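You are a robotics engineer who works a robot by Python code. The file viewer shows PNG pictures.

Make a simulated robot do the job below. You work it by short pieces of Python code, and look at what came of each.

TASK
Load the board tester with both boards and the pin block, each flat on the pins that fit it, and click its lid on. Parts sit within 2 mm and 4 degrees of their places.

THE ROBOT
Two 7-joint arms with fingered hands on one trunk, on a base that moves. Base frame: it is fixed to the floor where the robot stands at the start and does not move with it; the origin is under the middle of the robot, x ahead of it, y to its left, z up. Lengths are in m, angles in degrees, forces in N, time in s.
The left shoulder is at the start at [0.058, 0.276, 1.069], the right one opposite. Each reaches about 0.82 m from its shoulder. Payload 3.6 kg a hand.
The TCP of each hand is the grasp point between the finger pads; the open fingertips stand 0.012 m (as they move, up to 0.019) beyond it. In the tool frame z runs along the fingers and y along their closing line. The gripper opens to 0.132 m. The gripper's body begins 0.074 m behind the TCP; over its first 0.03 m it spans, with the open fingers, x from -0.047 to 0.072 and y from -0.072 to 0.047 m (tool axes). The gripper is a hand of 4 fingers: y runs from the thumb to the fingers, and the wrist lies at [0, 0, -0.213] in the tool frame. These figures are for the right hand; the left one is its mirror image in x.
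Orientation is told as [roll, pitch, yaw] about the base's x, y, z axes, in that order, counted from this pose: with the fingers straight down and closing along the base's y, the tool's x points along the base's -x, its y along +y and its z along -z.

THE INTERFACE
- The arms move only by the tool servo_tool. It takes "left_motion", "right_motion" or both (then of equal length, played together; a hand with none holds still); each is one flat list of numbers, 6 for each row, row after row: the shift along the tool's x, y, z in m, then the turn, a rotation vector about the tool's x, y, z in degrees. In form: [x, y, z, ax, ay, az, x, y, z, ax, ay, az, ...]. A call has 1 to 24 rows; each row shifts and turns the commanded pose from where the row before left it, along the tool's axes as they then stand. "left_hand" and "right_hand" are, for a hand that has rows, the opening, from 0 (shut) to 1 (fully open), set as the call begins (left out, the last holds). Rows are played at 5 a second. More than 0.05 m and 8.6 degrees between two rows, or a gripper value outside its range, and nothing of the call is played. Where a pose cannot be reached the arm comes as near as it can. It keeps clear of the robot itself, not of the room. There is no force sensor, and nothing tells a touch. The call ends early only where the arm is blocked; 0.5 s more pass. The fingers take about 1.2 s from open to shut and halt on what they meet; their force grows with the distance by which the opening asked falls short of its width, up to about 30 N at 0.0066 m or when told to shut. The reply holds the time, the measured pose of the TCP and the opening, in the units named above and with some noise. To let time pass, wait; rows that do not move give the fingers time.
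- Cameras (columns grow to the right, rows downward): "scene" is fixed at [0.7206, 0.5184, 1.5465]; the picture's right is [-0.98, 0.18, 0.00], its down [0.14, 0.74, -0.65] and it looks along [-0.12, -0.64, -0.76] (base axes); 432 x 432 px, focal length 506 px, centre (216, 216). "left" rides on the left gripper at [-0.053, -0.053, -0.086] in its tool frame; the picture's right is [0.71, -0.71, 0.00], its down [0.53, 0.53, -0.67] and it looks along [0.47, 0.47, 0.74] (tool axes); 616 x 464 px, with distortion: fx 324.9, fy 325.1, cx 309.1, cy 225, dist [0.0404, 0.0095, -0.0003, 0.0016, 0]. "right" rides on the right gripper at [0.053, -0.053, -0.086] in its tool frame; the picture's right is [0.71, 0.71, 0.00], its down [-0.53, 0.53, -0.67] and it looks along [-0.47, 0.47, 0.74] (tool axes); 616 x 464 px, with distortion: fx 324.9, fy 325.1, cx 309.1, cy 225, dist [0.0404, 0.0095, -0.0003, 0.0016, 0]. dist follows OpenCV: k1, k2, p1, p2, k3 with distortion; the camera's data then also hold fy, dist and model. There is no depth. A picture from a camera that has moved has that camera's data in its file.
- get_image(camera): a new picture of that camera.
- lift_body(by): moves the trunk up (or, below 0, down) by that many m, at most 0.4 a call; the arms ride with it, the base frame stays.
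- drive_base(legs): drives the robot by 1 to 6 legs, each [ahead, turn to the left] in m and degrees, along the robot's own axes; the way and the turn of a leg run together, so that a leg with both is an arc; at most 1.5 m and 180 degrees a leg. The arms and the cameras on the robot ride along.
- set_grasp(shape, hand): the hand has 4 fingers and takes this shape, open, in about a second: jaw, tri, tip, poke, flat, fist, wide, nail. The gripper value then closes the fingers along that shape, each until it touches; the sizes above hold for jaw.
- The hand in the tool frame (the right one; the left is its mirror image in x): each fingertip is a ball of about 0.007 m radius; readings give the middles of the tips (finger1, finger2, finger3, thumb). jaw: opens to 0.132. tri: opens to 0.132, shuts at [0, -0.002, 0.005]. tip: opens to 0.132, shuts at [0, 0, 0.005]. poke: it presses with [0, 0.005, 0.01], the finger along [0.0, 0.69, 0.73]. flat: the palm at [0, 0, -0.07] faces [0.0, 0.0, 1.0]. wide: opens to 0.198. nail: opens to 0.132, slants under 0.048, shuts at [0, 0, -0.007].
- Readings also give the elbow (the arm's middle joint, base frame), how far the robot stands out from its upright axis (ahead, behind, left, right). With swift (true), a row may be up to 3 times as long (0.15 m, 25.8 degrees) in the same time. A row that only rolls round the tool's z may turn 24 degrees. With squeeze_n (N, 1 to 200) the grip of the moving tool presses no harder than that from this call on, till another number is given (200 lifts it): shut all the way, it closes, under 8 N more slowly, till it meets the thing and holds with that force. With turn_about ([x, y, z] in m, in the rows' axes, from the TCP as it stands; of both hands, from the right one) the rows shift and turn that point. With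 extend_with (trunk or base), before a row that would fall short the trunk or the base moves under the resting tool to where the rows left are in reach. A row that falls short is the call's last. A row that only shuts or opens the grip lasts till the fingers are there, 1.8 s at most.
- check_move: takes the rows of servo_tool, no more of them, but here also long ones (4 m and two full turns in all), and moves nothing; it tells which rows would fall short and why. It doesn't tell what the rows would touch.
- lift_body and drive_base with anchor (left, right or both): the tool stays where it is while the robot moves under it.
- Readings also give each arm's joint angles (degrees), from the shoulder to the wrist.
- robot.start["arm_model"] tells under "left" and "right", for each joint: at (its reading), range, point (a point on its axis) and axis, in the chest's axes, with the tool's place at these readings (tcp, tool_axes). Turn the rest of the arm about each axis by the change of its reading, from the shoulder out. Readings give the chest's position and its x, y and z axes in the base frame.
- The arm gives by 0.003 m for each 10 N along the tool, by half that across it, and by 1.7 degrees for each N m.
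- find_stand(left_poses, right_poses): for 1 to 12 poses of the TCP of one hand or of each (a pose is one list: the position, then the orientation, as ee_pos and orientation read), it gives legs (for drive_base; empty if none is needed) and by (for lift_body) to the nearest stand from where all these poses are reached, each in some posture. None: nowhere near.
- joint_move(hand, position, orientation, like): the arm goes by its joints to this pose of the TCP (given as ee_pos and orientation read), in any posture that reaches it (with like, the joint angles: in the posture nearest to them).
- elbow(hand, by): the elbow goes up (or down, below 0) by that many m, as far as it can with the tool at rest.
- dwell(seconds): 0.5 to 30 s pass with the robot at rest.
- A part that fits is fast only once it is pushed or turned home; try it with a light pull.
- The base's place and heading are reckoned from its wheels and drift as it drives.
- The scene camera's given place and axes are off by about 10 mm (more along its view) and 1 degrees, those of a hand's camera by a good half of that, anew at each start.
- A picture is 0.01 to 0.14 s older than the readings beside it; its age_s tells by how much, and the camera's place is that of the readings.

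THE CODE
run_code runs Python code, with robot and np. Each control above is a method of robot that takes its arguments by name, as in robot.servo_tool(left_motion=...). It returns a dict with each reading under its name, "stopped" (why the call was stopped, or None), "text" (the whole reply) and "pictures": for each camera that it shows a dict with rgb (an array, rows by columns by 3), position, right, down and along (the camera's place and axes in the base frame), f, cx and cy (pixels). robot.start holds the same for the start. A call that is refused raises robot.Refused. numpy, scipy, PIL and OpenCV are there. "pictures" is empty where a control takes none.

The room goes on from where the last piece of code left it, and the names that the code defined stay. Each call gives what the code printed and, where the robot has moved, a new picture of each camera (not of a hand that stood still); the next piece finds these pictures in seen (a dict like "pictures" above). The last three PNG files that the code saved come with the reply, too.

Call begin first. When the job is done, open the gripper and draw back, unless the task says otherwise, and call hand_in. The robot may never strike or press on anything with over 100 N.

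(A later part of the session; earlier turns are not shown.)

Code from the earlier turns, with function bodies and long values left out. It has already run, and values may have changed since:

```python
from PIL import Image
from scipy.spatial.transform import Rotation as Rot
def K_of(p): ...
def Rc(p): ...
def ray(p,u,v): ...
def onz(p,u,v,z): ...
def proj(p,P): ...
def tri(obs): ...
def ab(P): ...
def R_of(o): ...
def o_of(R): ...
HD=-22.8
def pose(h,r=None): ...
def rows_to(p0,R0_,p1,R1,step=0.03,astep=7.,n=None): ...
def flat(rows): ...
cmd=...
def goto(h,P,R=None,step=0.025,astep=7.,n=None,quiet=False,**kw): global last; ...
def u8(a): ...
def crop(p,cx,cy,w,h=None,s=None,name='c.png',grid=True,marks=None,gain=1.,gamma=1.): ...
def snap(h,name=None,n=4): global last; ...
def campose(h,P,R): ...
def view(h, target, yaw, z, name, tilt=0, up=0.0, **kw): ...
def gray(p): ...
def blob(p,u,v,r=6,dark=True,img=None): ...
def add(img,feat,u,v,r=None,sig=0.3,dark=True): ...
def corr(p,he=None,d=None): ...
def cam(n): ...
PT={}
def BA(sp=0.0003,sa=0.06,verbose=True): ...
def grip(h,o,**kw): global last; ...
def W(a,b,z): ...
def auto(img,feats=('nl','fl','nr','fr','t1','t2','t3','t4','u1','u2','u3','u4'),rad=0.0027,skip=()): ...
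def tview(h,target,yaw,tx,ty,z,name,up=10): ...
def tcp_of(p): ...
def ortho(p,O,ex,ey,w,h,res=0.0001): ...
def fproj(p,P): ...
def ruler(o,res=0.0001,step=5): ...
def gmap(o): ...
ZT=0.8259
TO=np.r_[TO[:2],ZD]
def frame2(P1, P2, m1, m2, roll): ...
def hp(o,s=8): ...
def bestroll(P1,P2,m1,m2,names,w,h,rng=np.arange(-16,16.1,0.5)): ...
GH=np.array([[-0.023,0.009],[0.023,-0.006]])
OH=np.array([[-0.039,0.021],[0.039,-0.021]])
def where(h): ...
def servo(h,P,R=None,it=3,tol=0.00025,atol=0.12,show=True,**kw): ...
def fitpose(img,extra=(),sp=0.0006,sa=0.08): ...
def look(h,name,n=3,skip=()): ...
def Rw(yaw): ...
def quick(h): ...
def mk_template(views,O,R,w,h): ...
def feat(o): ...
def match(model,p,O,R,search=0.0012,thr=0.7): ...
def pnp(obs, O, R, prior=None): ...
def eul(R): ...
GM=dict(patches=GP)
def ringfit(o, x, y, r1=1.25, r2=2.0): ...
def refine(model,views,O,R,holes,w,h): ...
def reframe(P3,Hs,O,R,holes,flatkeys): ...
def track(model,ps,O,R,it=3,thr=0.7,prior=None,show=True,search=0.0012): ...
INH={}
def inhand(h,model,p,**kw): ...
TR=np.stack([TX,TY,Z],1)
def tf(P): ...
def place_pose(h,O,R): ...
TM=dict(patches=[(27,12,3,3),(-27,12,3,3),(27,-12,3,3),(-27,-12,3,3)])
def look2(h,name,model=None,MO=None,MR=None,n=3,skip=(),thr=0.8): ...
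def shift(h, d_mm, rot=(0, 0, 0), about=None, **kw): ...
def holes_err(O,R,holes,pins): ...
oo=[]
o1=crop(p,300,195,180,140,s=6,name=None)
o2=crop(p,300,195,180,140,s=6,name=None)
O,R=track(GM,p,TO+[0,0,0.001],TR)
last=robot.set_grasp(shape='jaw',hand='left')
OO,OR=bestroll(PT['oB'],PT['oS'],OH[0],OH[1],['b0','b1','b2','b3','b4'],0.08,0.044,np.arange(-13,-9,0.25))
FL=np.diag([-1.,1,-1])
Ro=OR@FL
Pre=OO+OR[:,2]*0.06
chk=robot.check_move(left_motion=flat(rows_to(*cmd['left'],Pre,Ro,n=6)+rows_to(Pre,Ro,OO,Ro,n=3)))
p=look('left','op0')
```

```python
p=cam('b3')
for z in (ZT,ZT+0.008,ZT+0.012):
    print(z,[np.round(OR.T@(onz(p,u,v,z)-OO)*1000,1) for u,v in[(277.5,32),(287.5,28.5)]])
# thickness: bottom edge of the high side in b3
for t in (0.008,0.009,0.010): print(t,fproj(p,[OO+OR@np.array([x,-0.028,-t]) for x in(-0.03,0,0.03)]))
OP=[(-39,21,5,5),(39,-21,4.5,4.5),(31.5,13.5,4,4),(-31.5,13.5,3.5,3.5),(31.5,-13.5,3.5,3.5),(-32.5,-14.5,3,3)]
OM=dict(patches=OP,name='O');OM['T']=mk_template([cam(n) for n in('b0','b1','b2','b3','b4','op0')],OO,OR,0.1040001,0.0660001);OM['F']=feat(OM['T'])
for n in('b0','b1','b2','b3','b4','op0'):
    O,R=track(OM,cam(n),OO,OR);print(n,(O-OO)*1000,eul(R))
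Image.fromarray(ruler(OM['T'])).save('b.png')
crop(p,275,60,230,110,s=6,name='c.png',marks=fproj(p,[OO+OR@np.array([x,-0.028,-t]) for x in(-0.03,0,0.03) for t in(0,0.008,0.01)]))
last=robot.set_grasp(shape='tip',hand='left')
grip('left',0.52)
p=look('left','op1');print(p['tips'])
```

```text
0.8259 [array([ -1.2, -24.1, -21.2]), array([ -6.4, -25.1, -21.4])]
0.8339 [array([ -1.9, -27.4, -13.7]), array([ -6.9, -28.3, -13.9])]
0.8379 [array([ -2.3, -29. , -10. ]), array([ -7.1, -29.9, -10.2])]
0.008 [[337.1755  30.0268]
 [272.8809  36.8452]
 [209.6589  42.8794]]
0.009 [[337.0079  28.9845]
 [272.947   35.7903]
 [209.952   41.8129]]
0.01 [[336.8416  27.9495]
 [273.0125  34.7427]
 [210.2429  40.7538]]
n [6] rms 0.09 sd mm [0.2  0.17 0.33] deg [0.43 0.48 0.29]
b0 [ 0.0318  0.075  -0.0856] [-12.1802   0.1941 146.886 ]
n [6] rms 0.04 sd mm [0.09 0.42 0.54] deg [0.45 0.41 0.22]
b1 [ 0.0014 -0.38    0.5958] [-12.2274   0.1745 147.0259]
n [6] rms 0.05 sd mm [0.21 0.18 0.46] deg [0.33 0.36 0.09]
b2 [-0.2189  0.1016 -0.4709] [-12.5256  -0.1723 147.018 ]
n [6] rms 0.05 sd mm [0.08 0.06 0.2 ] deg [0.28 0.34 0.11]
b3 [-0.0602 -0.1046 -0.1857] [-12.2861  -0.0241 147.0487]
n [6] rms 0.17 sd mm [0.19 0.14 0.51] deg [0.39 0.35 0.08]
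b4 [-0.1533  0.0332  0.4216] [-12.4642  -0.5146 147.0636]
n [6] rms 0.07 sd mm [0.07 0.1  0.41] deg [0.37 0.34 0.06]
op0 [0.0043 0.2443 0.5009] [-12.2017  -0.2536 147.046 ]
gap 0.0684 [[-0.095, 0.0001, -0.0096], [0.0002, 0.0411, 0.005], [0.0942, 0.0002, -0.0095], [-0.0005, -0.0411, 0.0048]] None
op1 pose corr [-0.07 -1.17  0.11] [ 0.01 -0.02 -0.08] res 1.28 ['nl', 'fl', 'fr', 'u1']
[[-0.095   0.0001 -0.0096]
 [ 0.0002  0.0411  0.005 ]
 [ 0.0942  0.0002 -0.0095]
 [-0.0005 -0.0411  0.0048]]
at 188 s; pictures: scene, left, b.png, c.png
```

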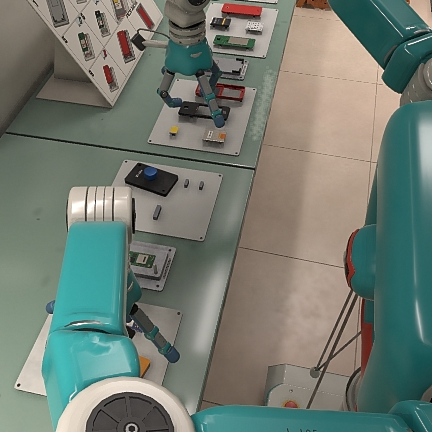

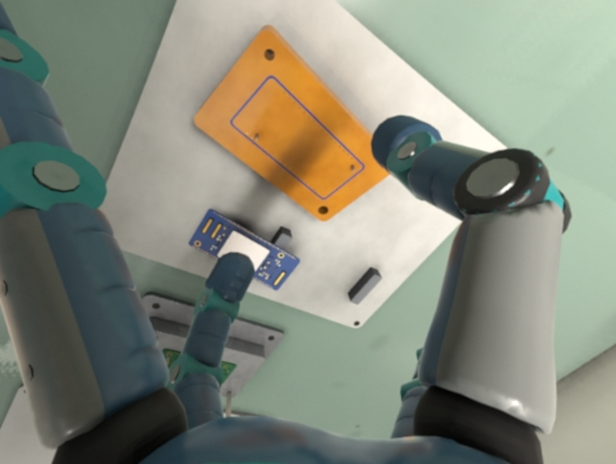

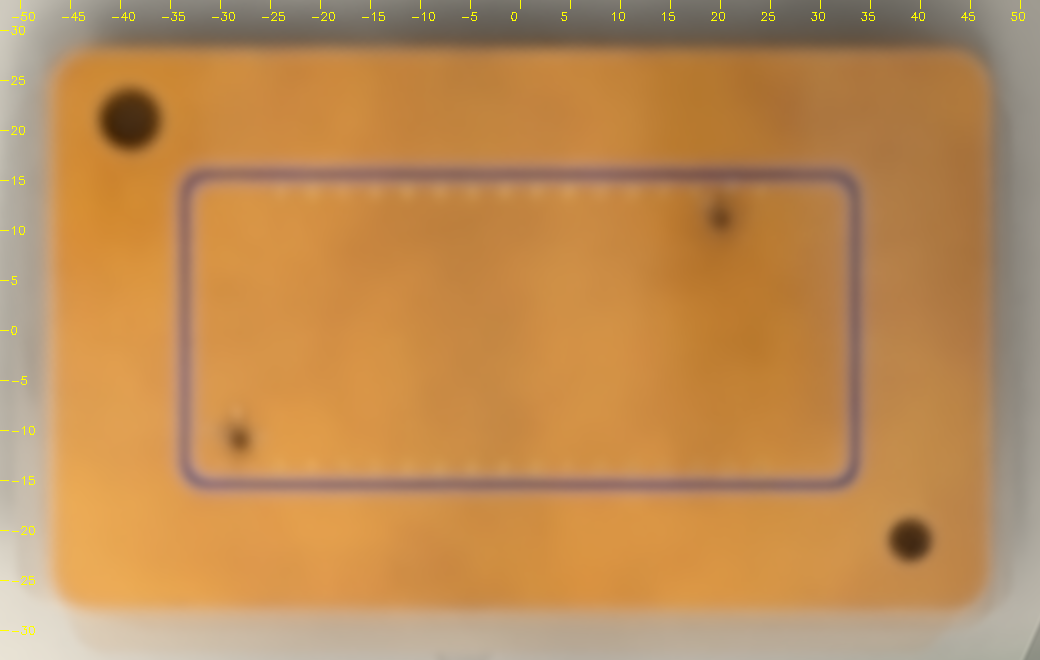

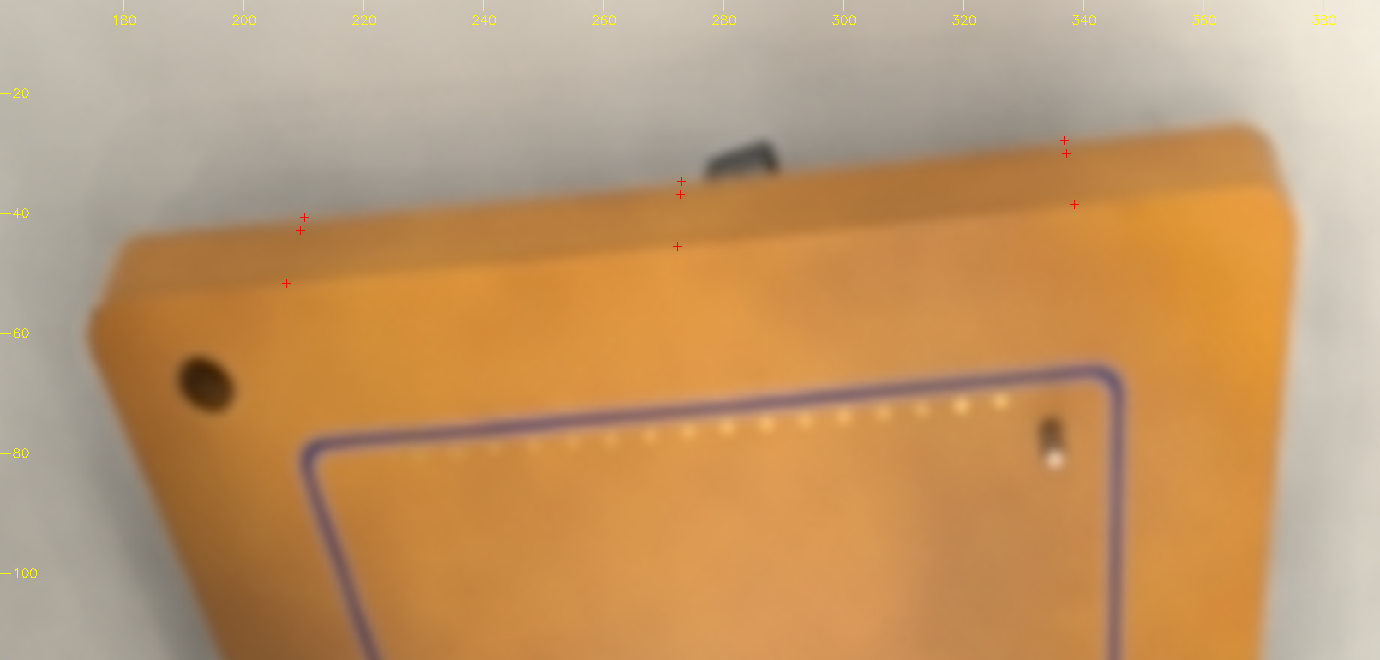

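```python
Rg=OR@Rot.from_euler('x',3.0,degrees=True).as_matrix()@FL;print(o_of(Rg))
C=OO+OR@np.array([0,0,-0.003]);Pg=C-Rg[:,2]*0.005;print(Pg)
def vis_goto(h,P,R,p,**kw):
    # move so that the tool pose seen in picture p (taken at the present command) becomes P,R
    Pt,Rt=tcp_of(p);kw.setdefault('quiet',True)
    return goto(h,cmd[h][0]+P-Pt,R@Rt.T@cmd[h][1],**kw)
vis_goto('left',Pg-Rg[:,2]*0.02,Rg,cam('op0'),step=0.012)
p=look('left','op2');O,R=track(OM,p,OO,OR);print((O-OO)*1000,eul(R),(tcp_of(p)[0]-(Pg-Rg[:,2]*0.02))*1000)
o1=crop(p,308,180,360,300,s=3,name=None)
vis_goto('left',Pg-Rg[:,2]*0.002,Rg,p,step=0.005)
p=look('left','op3');O,R=track(OM,p,OO,OR);print((O-OO)*1000,eul(R),(tcp_of(p)[0]-Pg)*1000,p['tips'])
o2=crop(p,308,180,360,300,s=3,name=None)
Image.fromarray(np.vstack([o1,o2])).save('a.png')
```

```text
[ -9.4607  -0.0214 147.0594]
[0.8149 0.1729 0.8434]
op2 pose corr [0.97 0.05 0.23] [-0.01 -0.04  0.05] res 0.09 ['fl', 'u1']
n [6] rms 0.04 sd mm [0.04 0.1  0.24] deg [0.24 0.21 0.06]
[-0.0921 -0.0622  0.1174] [-12.1693  -0.1149 147.0882] [-0.1569 -0.6834 -0.1762]
op3 pose corr [-0.5   0.41  0.11] [ 0.01  0.01 -0.02] res 0.17 ['u1', 'u4']
n [6] rms 0.03 sd mm [0.04 0.1  0.19] deg [0.19 0.17 0.06]
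[ 0.2962 -0.0107 -0.2347] [-12.1361  -0.0384 147.0212] [-0.2361 -0.1597  1.6931] [[-0.095   0.0001 -0.0096]
 [ 0.0002  0.0411  0.005 ]
 [ 0.0942  0.0002 -0.0095]
 [-0.0005 -0.0411  0.0048]]
at 193 s; pictures: scene, left, a.png
```

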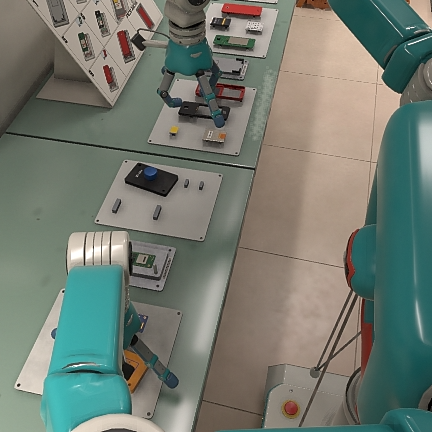

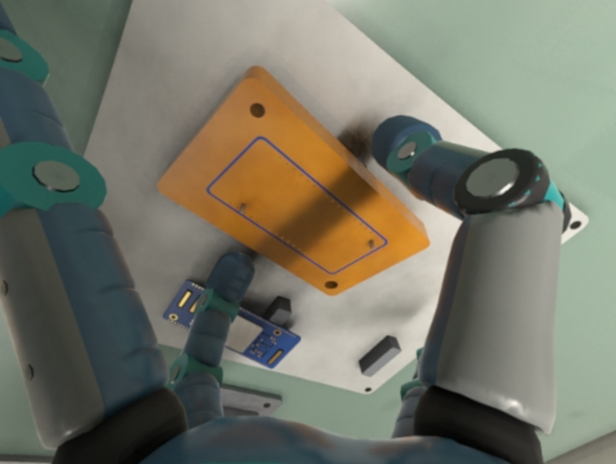

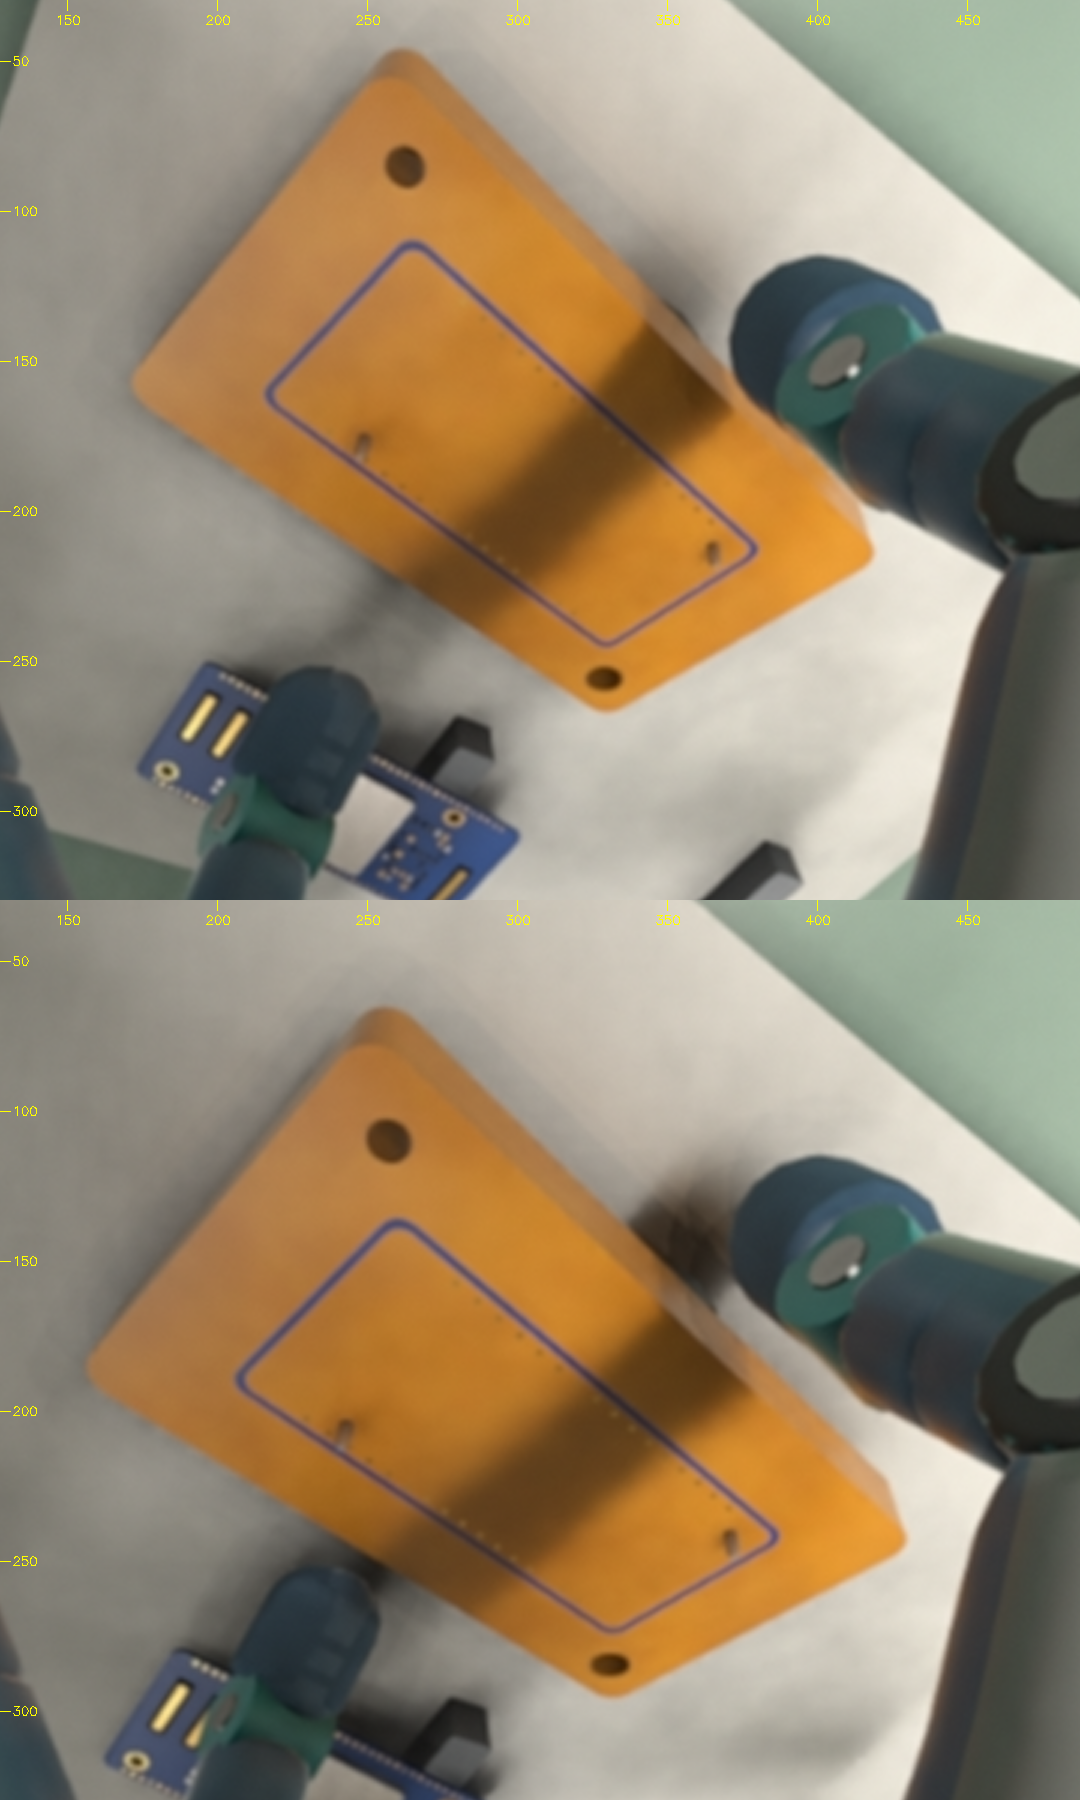

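```python
for k in range(3):
    goto('left',cmd['left'][0]+Rg[:,2]*0.0013,quiet=True)
    p=look('left','op4_%d'%k,n=2);O,R=track(OM,p,OO,OR,show=False)
    Pt,Rt=tcp_of(p);print('tcp rel. block',OR.T@(Pt-O)*1000,'vs plan',(Pt-Pg)*1000,o_of(Rt),p['tips'][1],p['tips'][3])
crop(p,308,200,360,300,s=3,name='a.png')
```

```text
op4_0 pose corr [-0.19 -0.19 -0.15] [-0.02  0.02 -0.  ] res 0.05 ['u1', 'u4']
tcp rel. block [ 0.844  -0.7312  3.2007] vs plan [-0.7738  0.6475  1.3376] [ -9.3517   0.179  147.1989] [0.0002 0.0411 0.005 ] [-0.0005 -0.0411  0.0048]
op4_1 pose corr [-0.08 -0.05  0.14] [-0.03  0.01  0.01] res 0.1 ['u1', 'u4']
tcp rel. block [ 0.0783 -0.0118  2.3476] vs plan [-0.442  -0.3353  0.3988] [ -9.1575   0.1686 147.1654] [0.0003 0.0402 0.0049] [-0.0005 -0.0411  0.0048]
op4_2 pose corr [-0.08 -0.09 -0.1 ] [-0.05  0.03  0.03] res 0.14 ['u1', 'u4']
tcp rel. block [ 0.191  -0.3233  2.1522] vs plan [-0.1412  0.2846  0.1637] [ -9.0051   0.2789 147.0984] [0.0002 0.0408 0.0051] [-0.0005 -0.0411  0.0048]
at 197 s; pictures: scene, a.png
```

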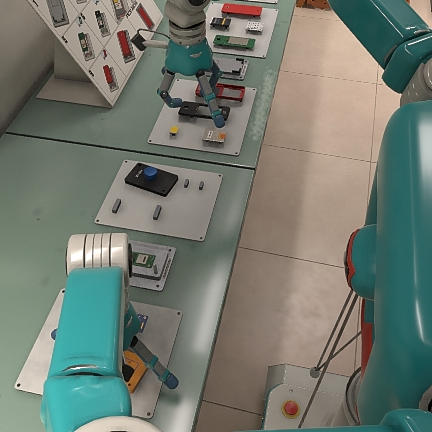

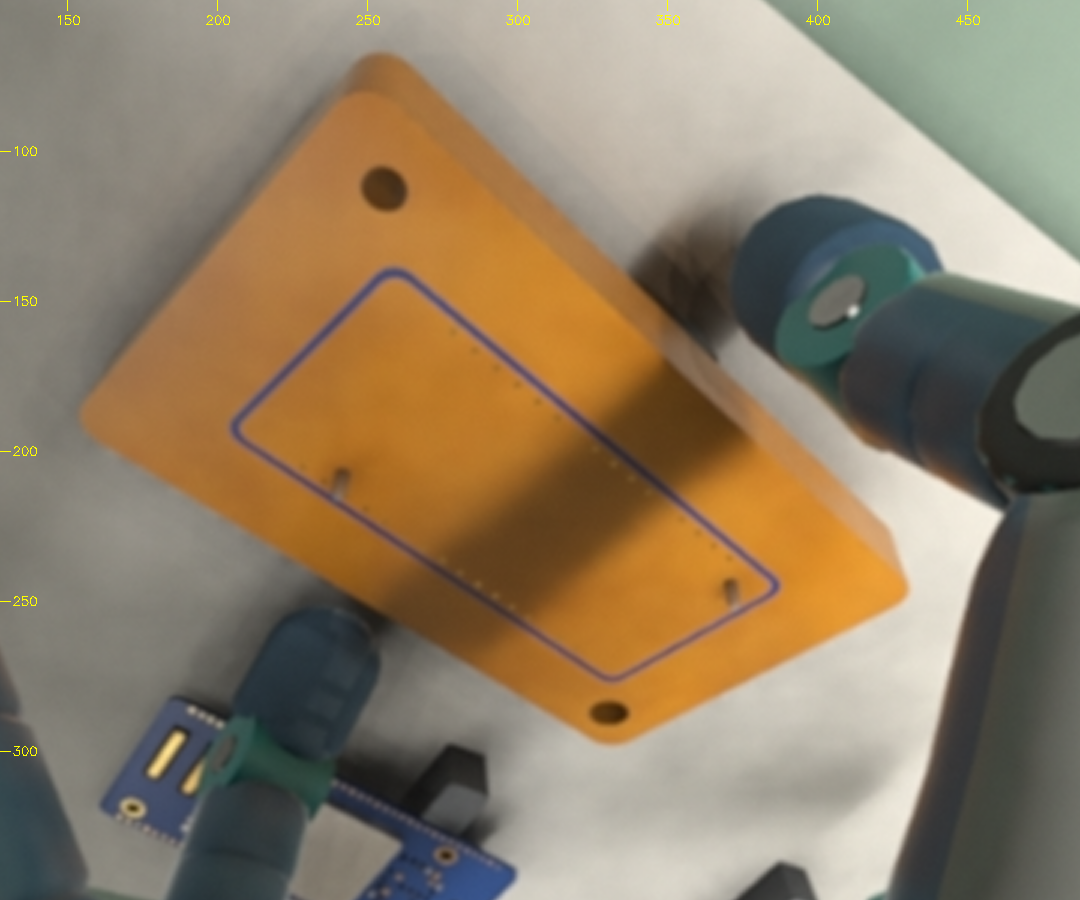

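```python
grip('left',0.34,squeeze_n=15)
p=look('left','op5',n=2);O,R=track(OM,p,OO,OR,search=0.002)
Pt,Rt=tcp_of(p);INH['left']=(Rt.T@(O-Pt),Rt.T@R);inhand('left',OM,p);print(p['tips'],last['left_finger_gap'])
o1=crop(p,308,190,360,280,s=3,name=None)
goto('left',cmd['left'][0]+[0,0,0.014],step=0.004,quiet=True)
p=look('left','op6',n=2);inhand('left',OM,p,search=0.002);print(p['tips'],last['left_finger_gap'])
o2=crop(p,308,190,360,280,s=3,name=None)
Image.fromarray(np.vstack([o1,o2])).save('a.png')
```

```text
gap 0.0536 [[-0.0838, -0.0009, 0.0006], [0.0001, 0.0308, 0.004], [0.0862, -0.0009, -0.0008], [0.0002, -0.0324, 0.0059]] None
op5 pose corr [-0.52  0.33  0.94] [-0.02 -0.01 -0.03] res 0.22 ['u1', 'u4']
n [6] rms 0.03 sd mm [0.04 0.1  0.18] deg [0.18 0.16 0.05]
n [6] rms 0.02 sd mm [0.04 0.1  0.18] deg [0.18 0.16 0.05]
in tool [ 0.5  -0.79  0.33] [ 178.1     0.23 -179.84] | tester frame [-24.52 190.28   3.67] [-11.21  -0.08 169.45]
[[-0.0842 -0.0004  0.0005]
 [ 0.0001  0.0308  0.004 ]
 [ 0.0776 -0.0002  0.0026]
 [ 0.0002 -0.0324  0.0059]] 0.0539
op6 pose corr [ 0.69 -0.23 -0.52] [-0.   -0.    0.05] res 0.14 ['fl', 'u1', 'u4']
n [6] rms 0.03 sd mm [0.04 0.1  0.18] deg [0.18 0.16 0.05]
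in tool [ 0.51 -0.79  0.34] [ 178.11    0.25 -179.83] | tester frame [-24.46 190.    18.21] [-11.25  -0.1  169.48]
[[-0.0846  0.0001  0.0004]
 [ 0.0001  0.0308  0.004 ]
 [ 0.075  -0.0005  0.0035]
 [ 0.0002 -0.0324  0.0059]] 0.0539
at 202 s; pictures: scene, left, a.png
```

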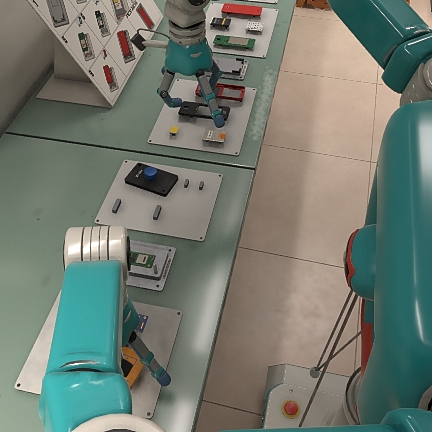

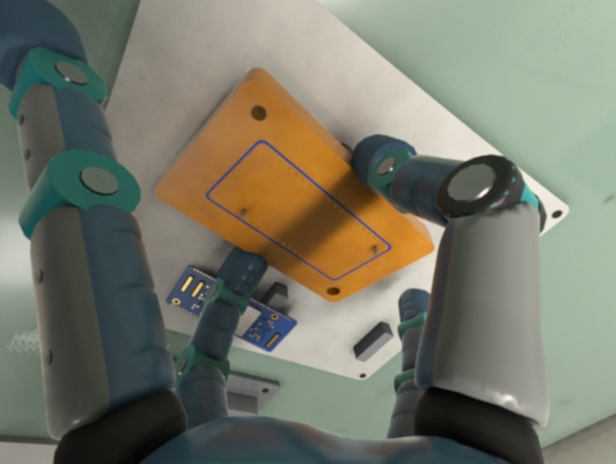

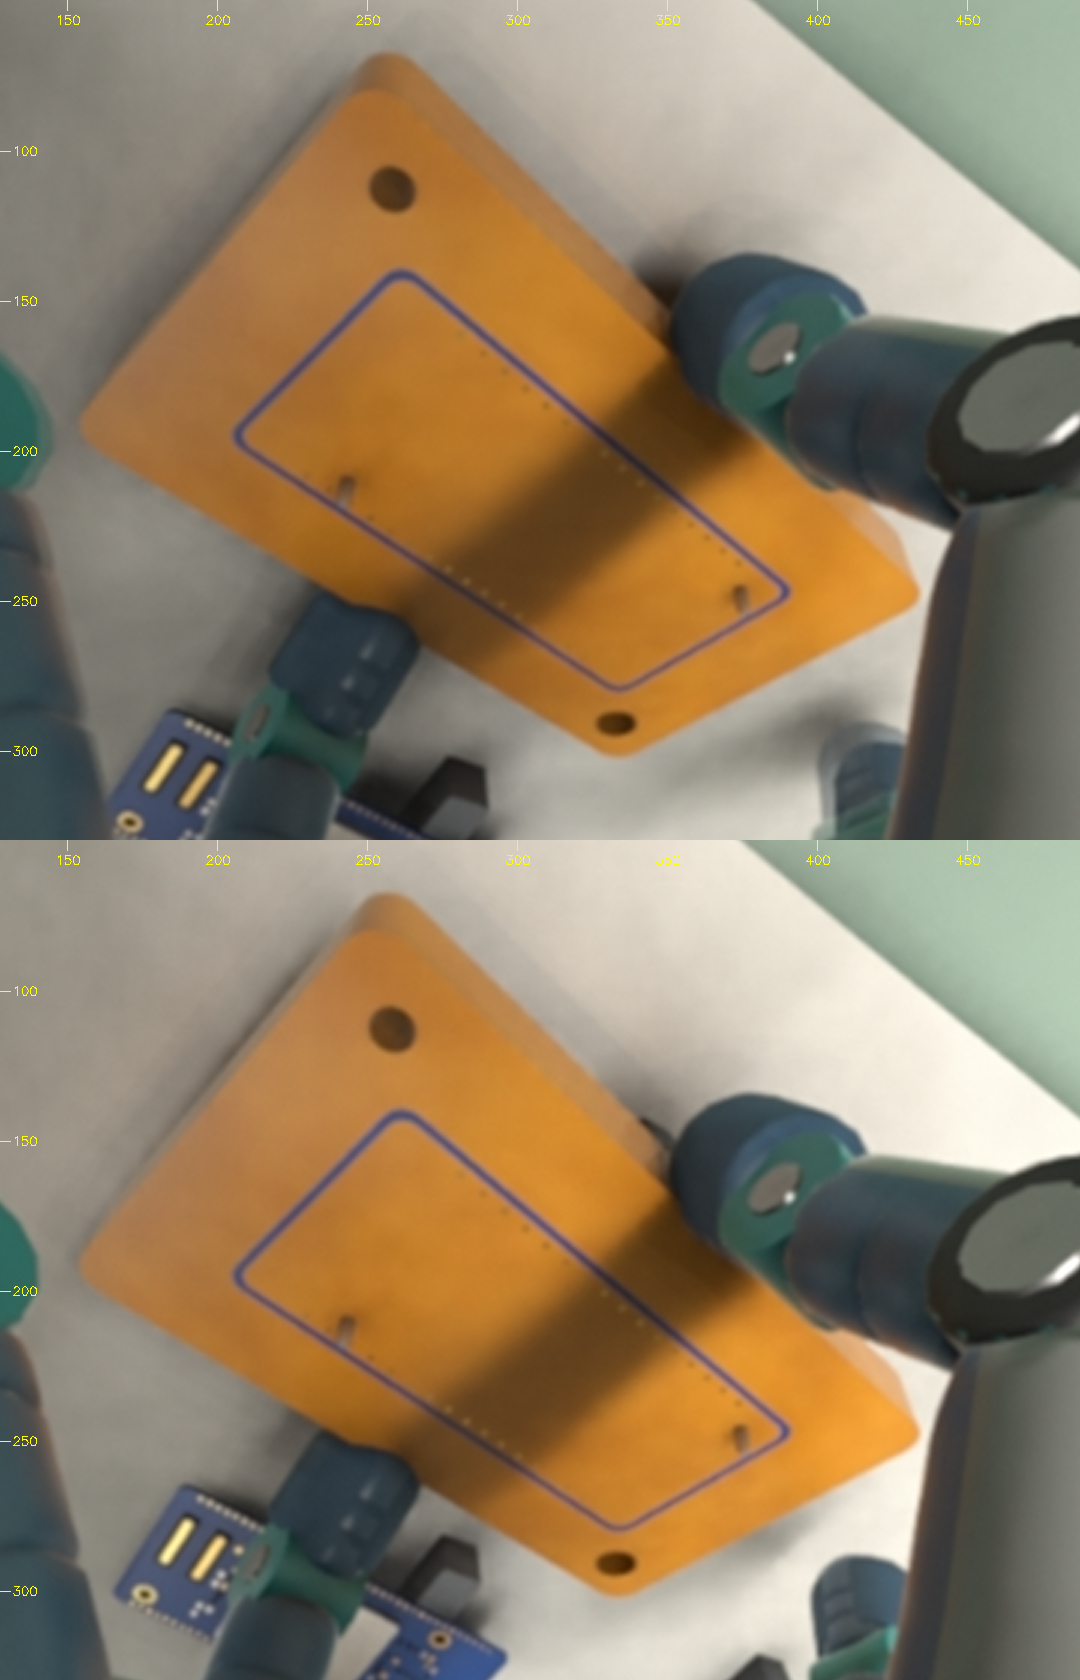

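```python
goto('left',cmd['left'][0]+[0,0,0.06],step=0.012,quiet=True)
p=look('left','op7',n=2);O,R=inhand('left',OM,p)
Rmid=Rot.from_euler('z',62,degrees=True).as_matrix()
P1,R1=place_pose('left',W(0.69,0.42,0.915),Rmid);vis_goto('left',P1,R1,p,step=0.015,astep=6)
p=look('left','op8',n=2);O,R=inhand('left',OM,p)
P1,R1=place_pose('left',TO+[0,0,0.065],TR);vis_goto('left',P1,R1,p,step=0.015,astep=6)
p=look('left','oq0');O,R=inhand('left',OM,p);print(last['left_joint angles'])
crop(p,308,180,460,360,s=3,name='a.png',marks=fproj(p,[PT[f] for f in('Pn','Pf','nl','fl','fr','nr')]))
```

```text
op7 pose corr [0.31 0.1  0.64] [-0.03 -0.02  0.03] res 0.18 ['nl', 'fl', 'u1']
n [6] rms 0.05 sd mm [0.04 0.1  0.18] deg [0.18 0.16 0.06]
in tool [ 0.53 -0.79  0.34] [ 178.13    0.28 -179.82] | tester frame [-24.26 190.71  78.65] [-11.19  -0.19 169.4 ]
op8 pose corr [ 0.64  0.44 -0.54] [ 0.05 -0.04  0.02] res 0.12 ['fl']
n [6] rms 0.08 sd mm [0.13 0.04 0.17] deg [0.16 0.18 0.08]
in tool [0.53 0.08 1.05] [ 176.81    0.23 -179.89] | tester frame [-21.45 133.19  75.44] [-1.87  0.07 84.49]
oq0 pose corr [0.55 0.12 0.6 ] [ 0.02 -0.01 -0.03] res 0.13 ['fl', 'nr', 't3']
n [6] rms 0.03 sd mm [0.04 0.13 0.16] deg [0.18 0.15 0.07]
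in tool [ 0.49 -0.15  0.86] [ 177.18    0.27 -179.83] | tester frame [ 0.02  0.06 65.66] [ 0.44  0.01 -0.41]
[104.2, 16.6, -76.9, 62.9, -81.2, 93.3, -22.6]
at 213 s; pictures: scene, left, a.png
```

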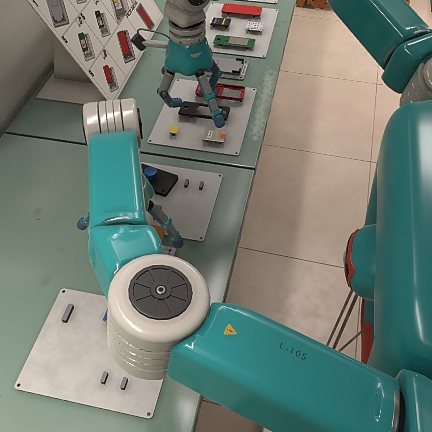

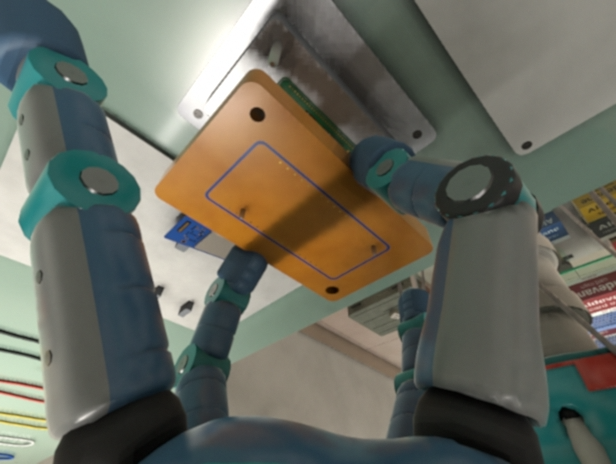

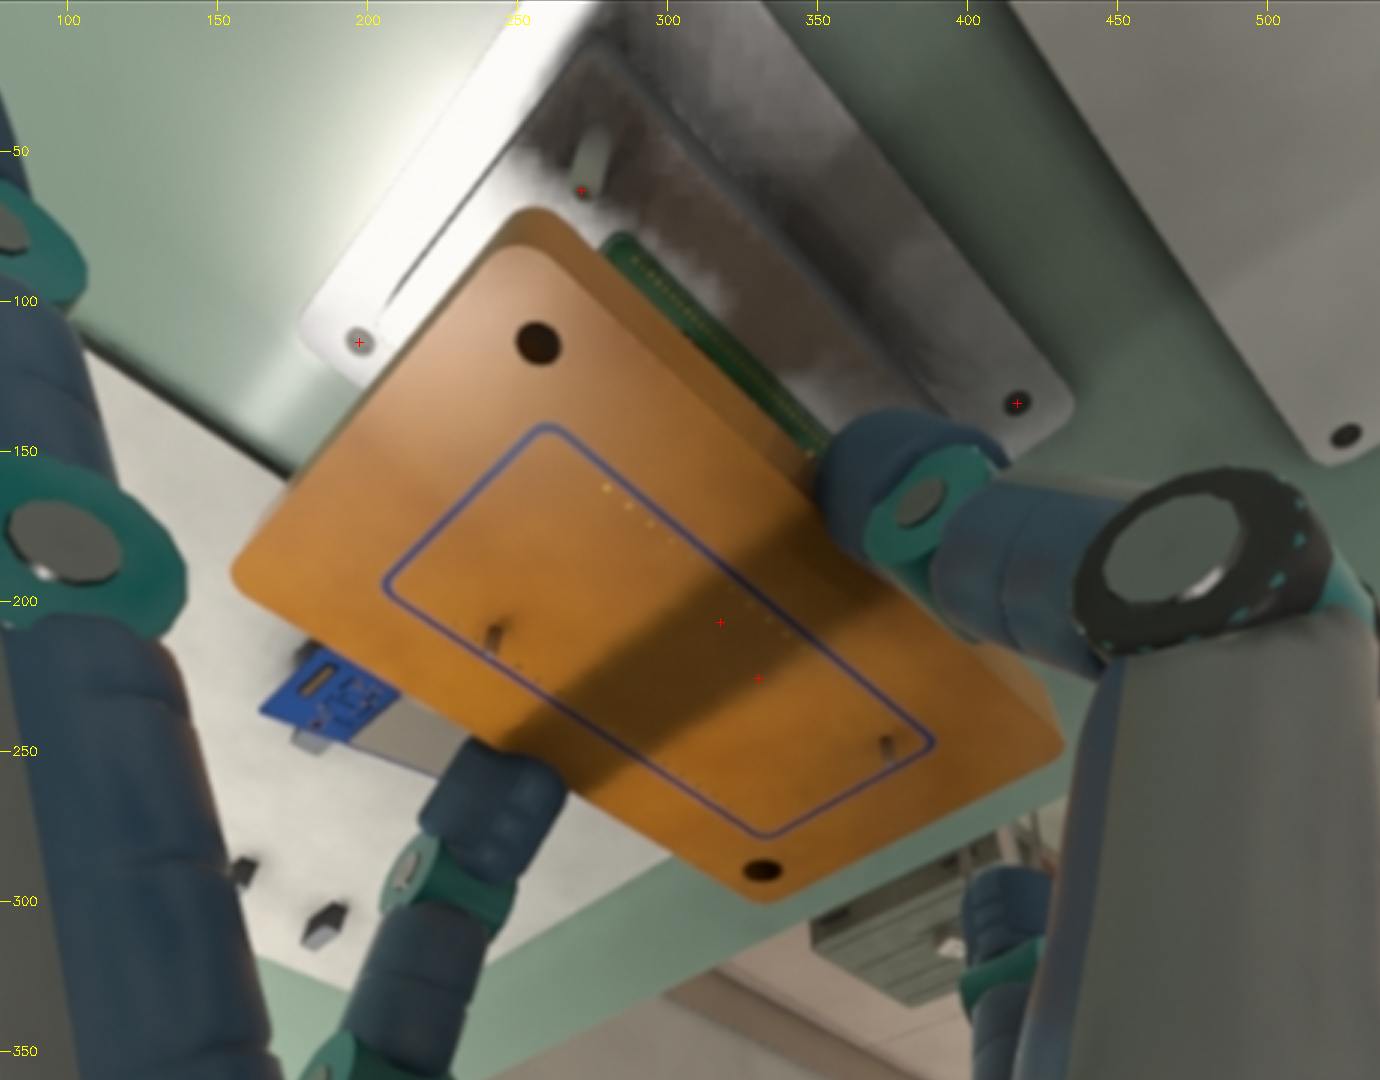

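```python
def align(h,model,name,O_t,R_t,holes,tol=0.3,tries=4,gain=0.8,skip=(),ref=None):
    for k in range(tries):
        p=look2(h,name,*(ref or ()),skip=skip);O,R=inhand(h,model,p,show=False)
        e=np.array([(O+R@np.r_[m,0])-(O_t+R_t@np.r_[m,0]) for m in holes])@TR*1000;print('   hole err',np.round(e,2).tolist())
        ea=np.degrees(Rot.from_matrix(R_t@R.T).as_rotvec())
        if (np.abs(e[:,:2]).max()<tol and np.abs(e[:,2]).max()<1.0 and np.abs(ea).max()<0.45) or k==tries-1: break
        dR=Rot.from_rotvec(np.radians(ea)*gain).as_matrix();P,Rr=cmd[h];Pt,_=tcp_of(p)
        goto(h,P+gain*(O_t-O)+(dR-np.eye(3))@(Pt-O),dR@Rr,quiet=True,n=2)
    return p,O,R
P1,R1=place_pose('left',TO+[0,0,0.0365],TR);vis_goto('left',P1,R1,p,step=0.007)
p,O,R=align('left',OM,'oq1',TO+[0,0,0.0365],TR,OH,tol=0.25)
crop(p,308,180,460,360,s=3,name='a.png',marks=fproj(p,[PT[f] for f in('Pn','Pf','nl','fl','fr','nr')]))
```

```text
oq1 pose corr [-0.16 -0.34 -0.62] [-0.    0.03 -0.04] res 0.2 ['fl', 't3', 'u2']
in tool [ 0.49 -0.16  0.87] [ 177.2     0.28 -179.83] | tester frame [-0.1  -0.22 36.87] [ 0.49 -0.    0.07]
   hole err [[-0.13, -0.27, 0.55], [-0.08, -0.17, 0.19]]
oq1 pose corr [-0.2   0.19 -0.99] [-0.04  0.02 -0.05] res 0.15 ['fl', 't3', 'u2']
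in tool [ 0.49 -0.31  0.91] [ 177.33    0.27 -179.83] | tester frame [-0.21  0.34 36.04] [0.18 0.07 0.14]
   hole err [[-0.27, 0.24, -0.35], [-0.16, 0.43, -0.57]]
oq1 pose corr [ 0.63  0.49 -0.62] [ 0.01 -0.04 -0.03] res 0.24 ['fl', 't3', 'u2']
in tool [ 0.48 -0.63  0.96] [ 177.59    0.27 -179.83] | tester frame [ 0.75 -0.38 36.61] [-0.05  0.04  0.12]
   hole err [[0.71, -0.46, 0.12], [0.8, -0.3, 0.1]]
oq1 pose corr [ 0.34 -0.16 -0.61] [ 0.01 -0.04  0.01] res 0.14 ['fl', 't3', 'u2']
in tool [ 0.48 -0.63  0.96] [ 177.58    0.27 -179.83] | tester frame [-0.5   0.4  36.82] [-0.2   0.04  0.16]
   hole err [[-0.56, 0.29, 0.28], [-0.44, 0.51, 0.37]]
at 222 s; pictures: scene, left, a.png
```

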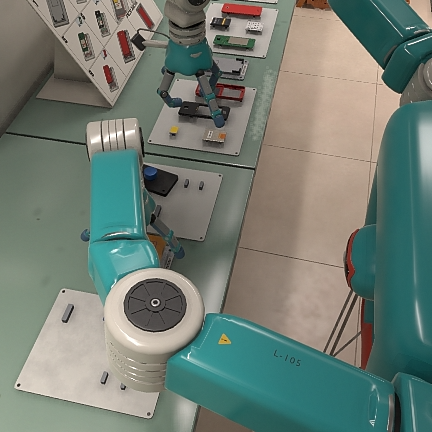

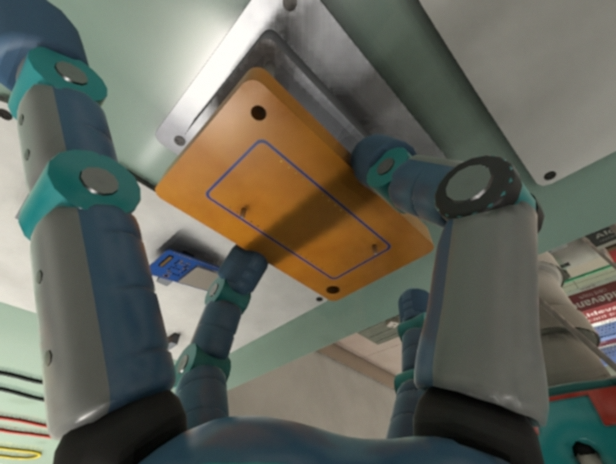

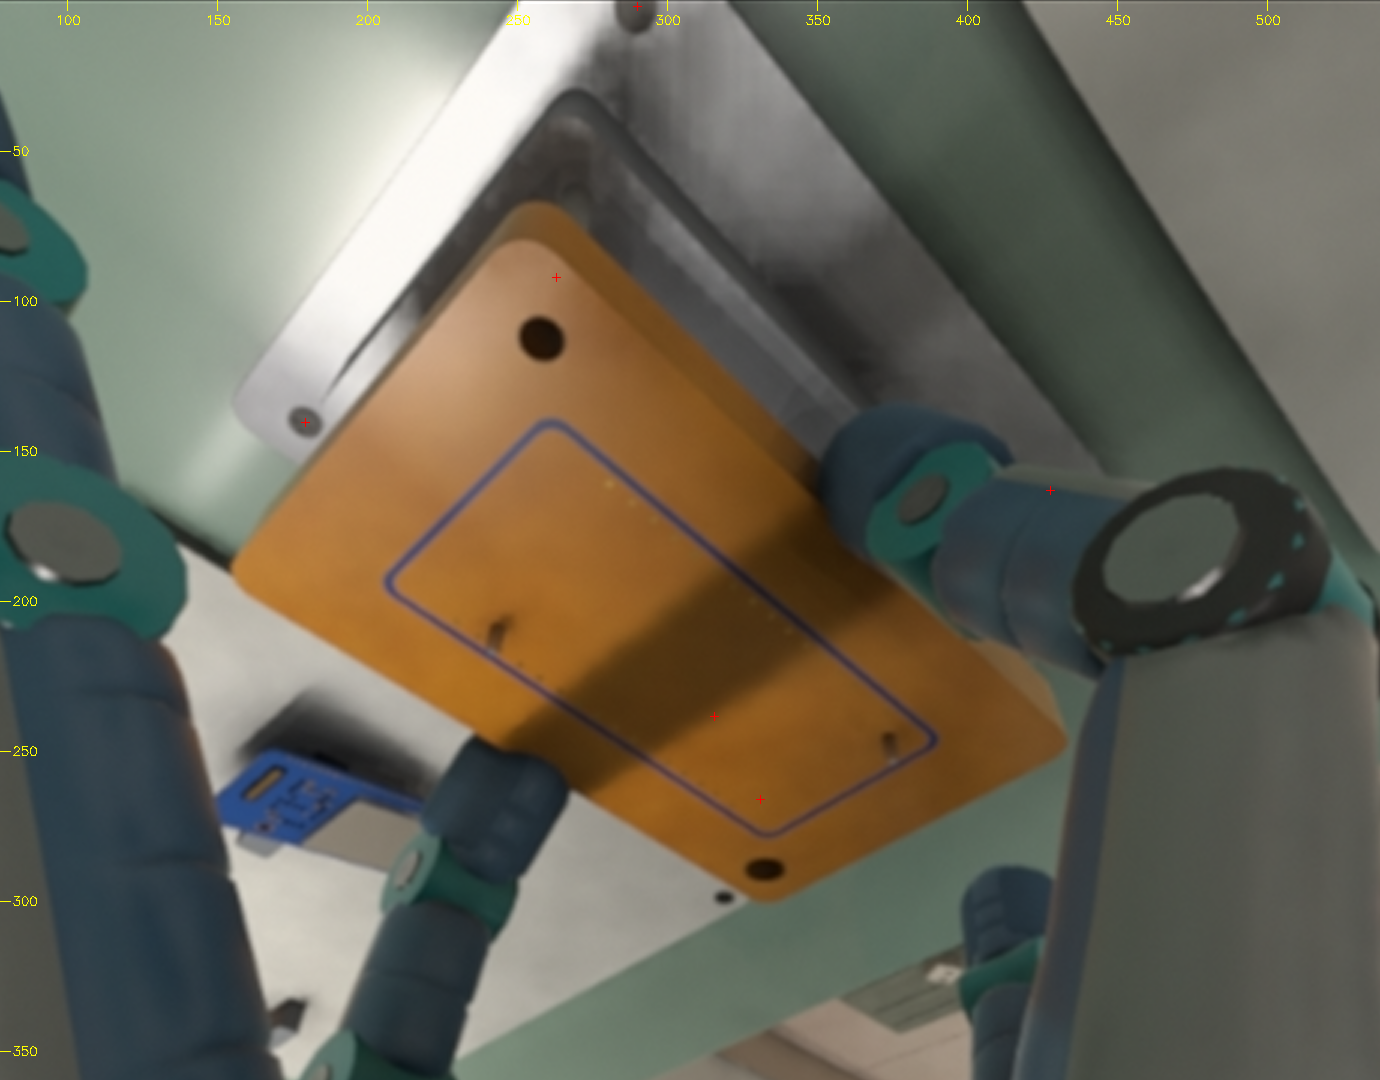

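```python
def descend(h,model,name,O,R,holes,steps,O_t=None,R_t=None,gain=0.4,maxslip=0.8,ref=None,skip=(),**kw):
    O_t=TO if O_t is None else O_t;R_t=TR if R_t is None else R_t
    t0,R0_=INH[h]
    for k,dz in enumerate(steps):
        e=tf(O)-tf(O_t);z0=tf(O)[2]
        shift(h,[-gain*e[0]*1000,-gain*e[1]*1000,dz],n=max(2,int(abs(dz)/1.5)))
        p=look2(h,name,*(ref or ()),n=2,skip=skip);O,R=inhand(h,model,p,show=False,**kw)
        slip=np.linalg.norm((INH[h][0]-t0)[[0,2]])*1000;tl=np.degrees(Rot.from_matrix(INH[h][1]@R0_.T).magnitude())
        print('   dz asked',dz,'got',round((tf(O)[2]-z0)*1000,2),'slip',round(slip,2),'turn',round(tl,2))
        if slip>maxslip or tl>1.5 or (tf(O)[2]-z0)*1000>dz*0.4: print('   resist -> stop');break
    return p,O,R
p,O,R=descend('left',OM,'oq2',O,R,OH,[-3,-2.5,-2.5,-3,-3])
crop(p,308,180,460,360,s=3,name='a.png',marks=fproj(p,[PT[f] for f in('Pn','Pf','nl','fl','fr','nr')]))
```

```text
oq2 pose corr [-0.22  0.5  -0.92] [-0.01  0.01 -0.04] res 0.1 ['fl', 't3', 'u2']
in tool [ 0.47 -0.65  0.93] [ 177.58    0.31 -179.8 ] | tester frame [-0.64 -0.49 33.26] [-0.05 -0.06  0.08]
   dz asked -3 got -3.56 slip 0.02 turn 0.04
oq2 pose corr [-0.11 -0.17 -0.53] [-0.02  0.   -0.  ] res 0.21 ['fl', 't3', 'u2']
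in tool [ 0.48 -0.64  0.95] [ 177.62    0.29 -179.82] | tester frame [-0.01  0.35 30.8 ] [-0.1  -0.    0.13]
   dz asked -2.5 got -2.46 slip 0.01 turn 0.04
oq2 pose corr [-0.03  0.25 -0.62] [-0.   -0.01 -0.02] res 0.26 ['fl', 'fr', 't3', 'u2']
in tool [ 0.54 -0.57  1.02] [ 177.58    0.61 -179.81] | tester frame [-0.11 -0.26 28.42] [-0.02 -0.34  0.04]
   dz asked -2.5 got -2.37 slip 0.09 turn 0.34
oq2 pose corr [0.28 0.26 0.57] [ 0.04 -0.01  0.03] res 0.38 ['fl', 'fr', 't3', 'u2']
track lost
in tool [ 0.54 -0.57  1.02] [ 177.58    0.61 -179.81] | tester frame [-0.03 -0.32 25.45] [-0.06 -0.26  0.02]
   dz asked -3 got -2.97 slip 0.09 turn 0.34
oq2 pose corr [0.1  2.03 0.03] [-0.   -0.12  0.16] res 0.55 ['fl', 't3', 'u2']
in tool [ 0.48 -0.65  1.  ] [ 177.75    0.08 -179.83] | tester frame [ 0.67  0.65 22.74] [0.01 0.16 0.28]
   dz asked -3 got -2.72 slip 0.05 turn 0.25
at 231 s; pictures: scene, left, a.png
```

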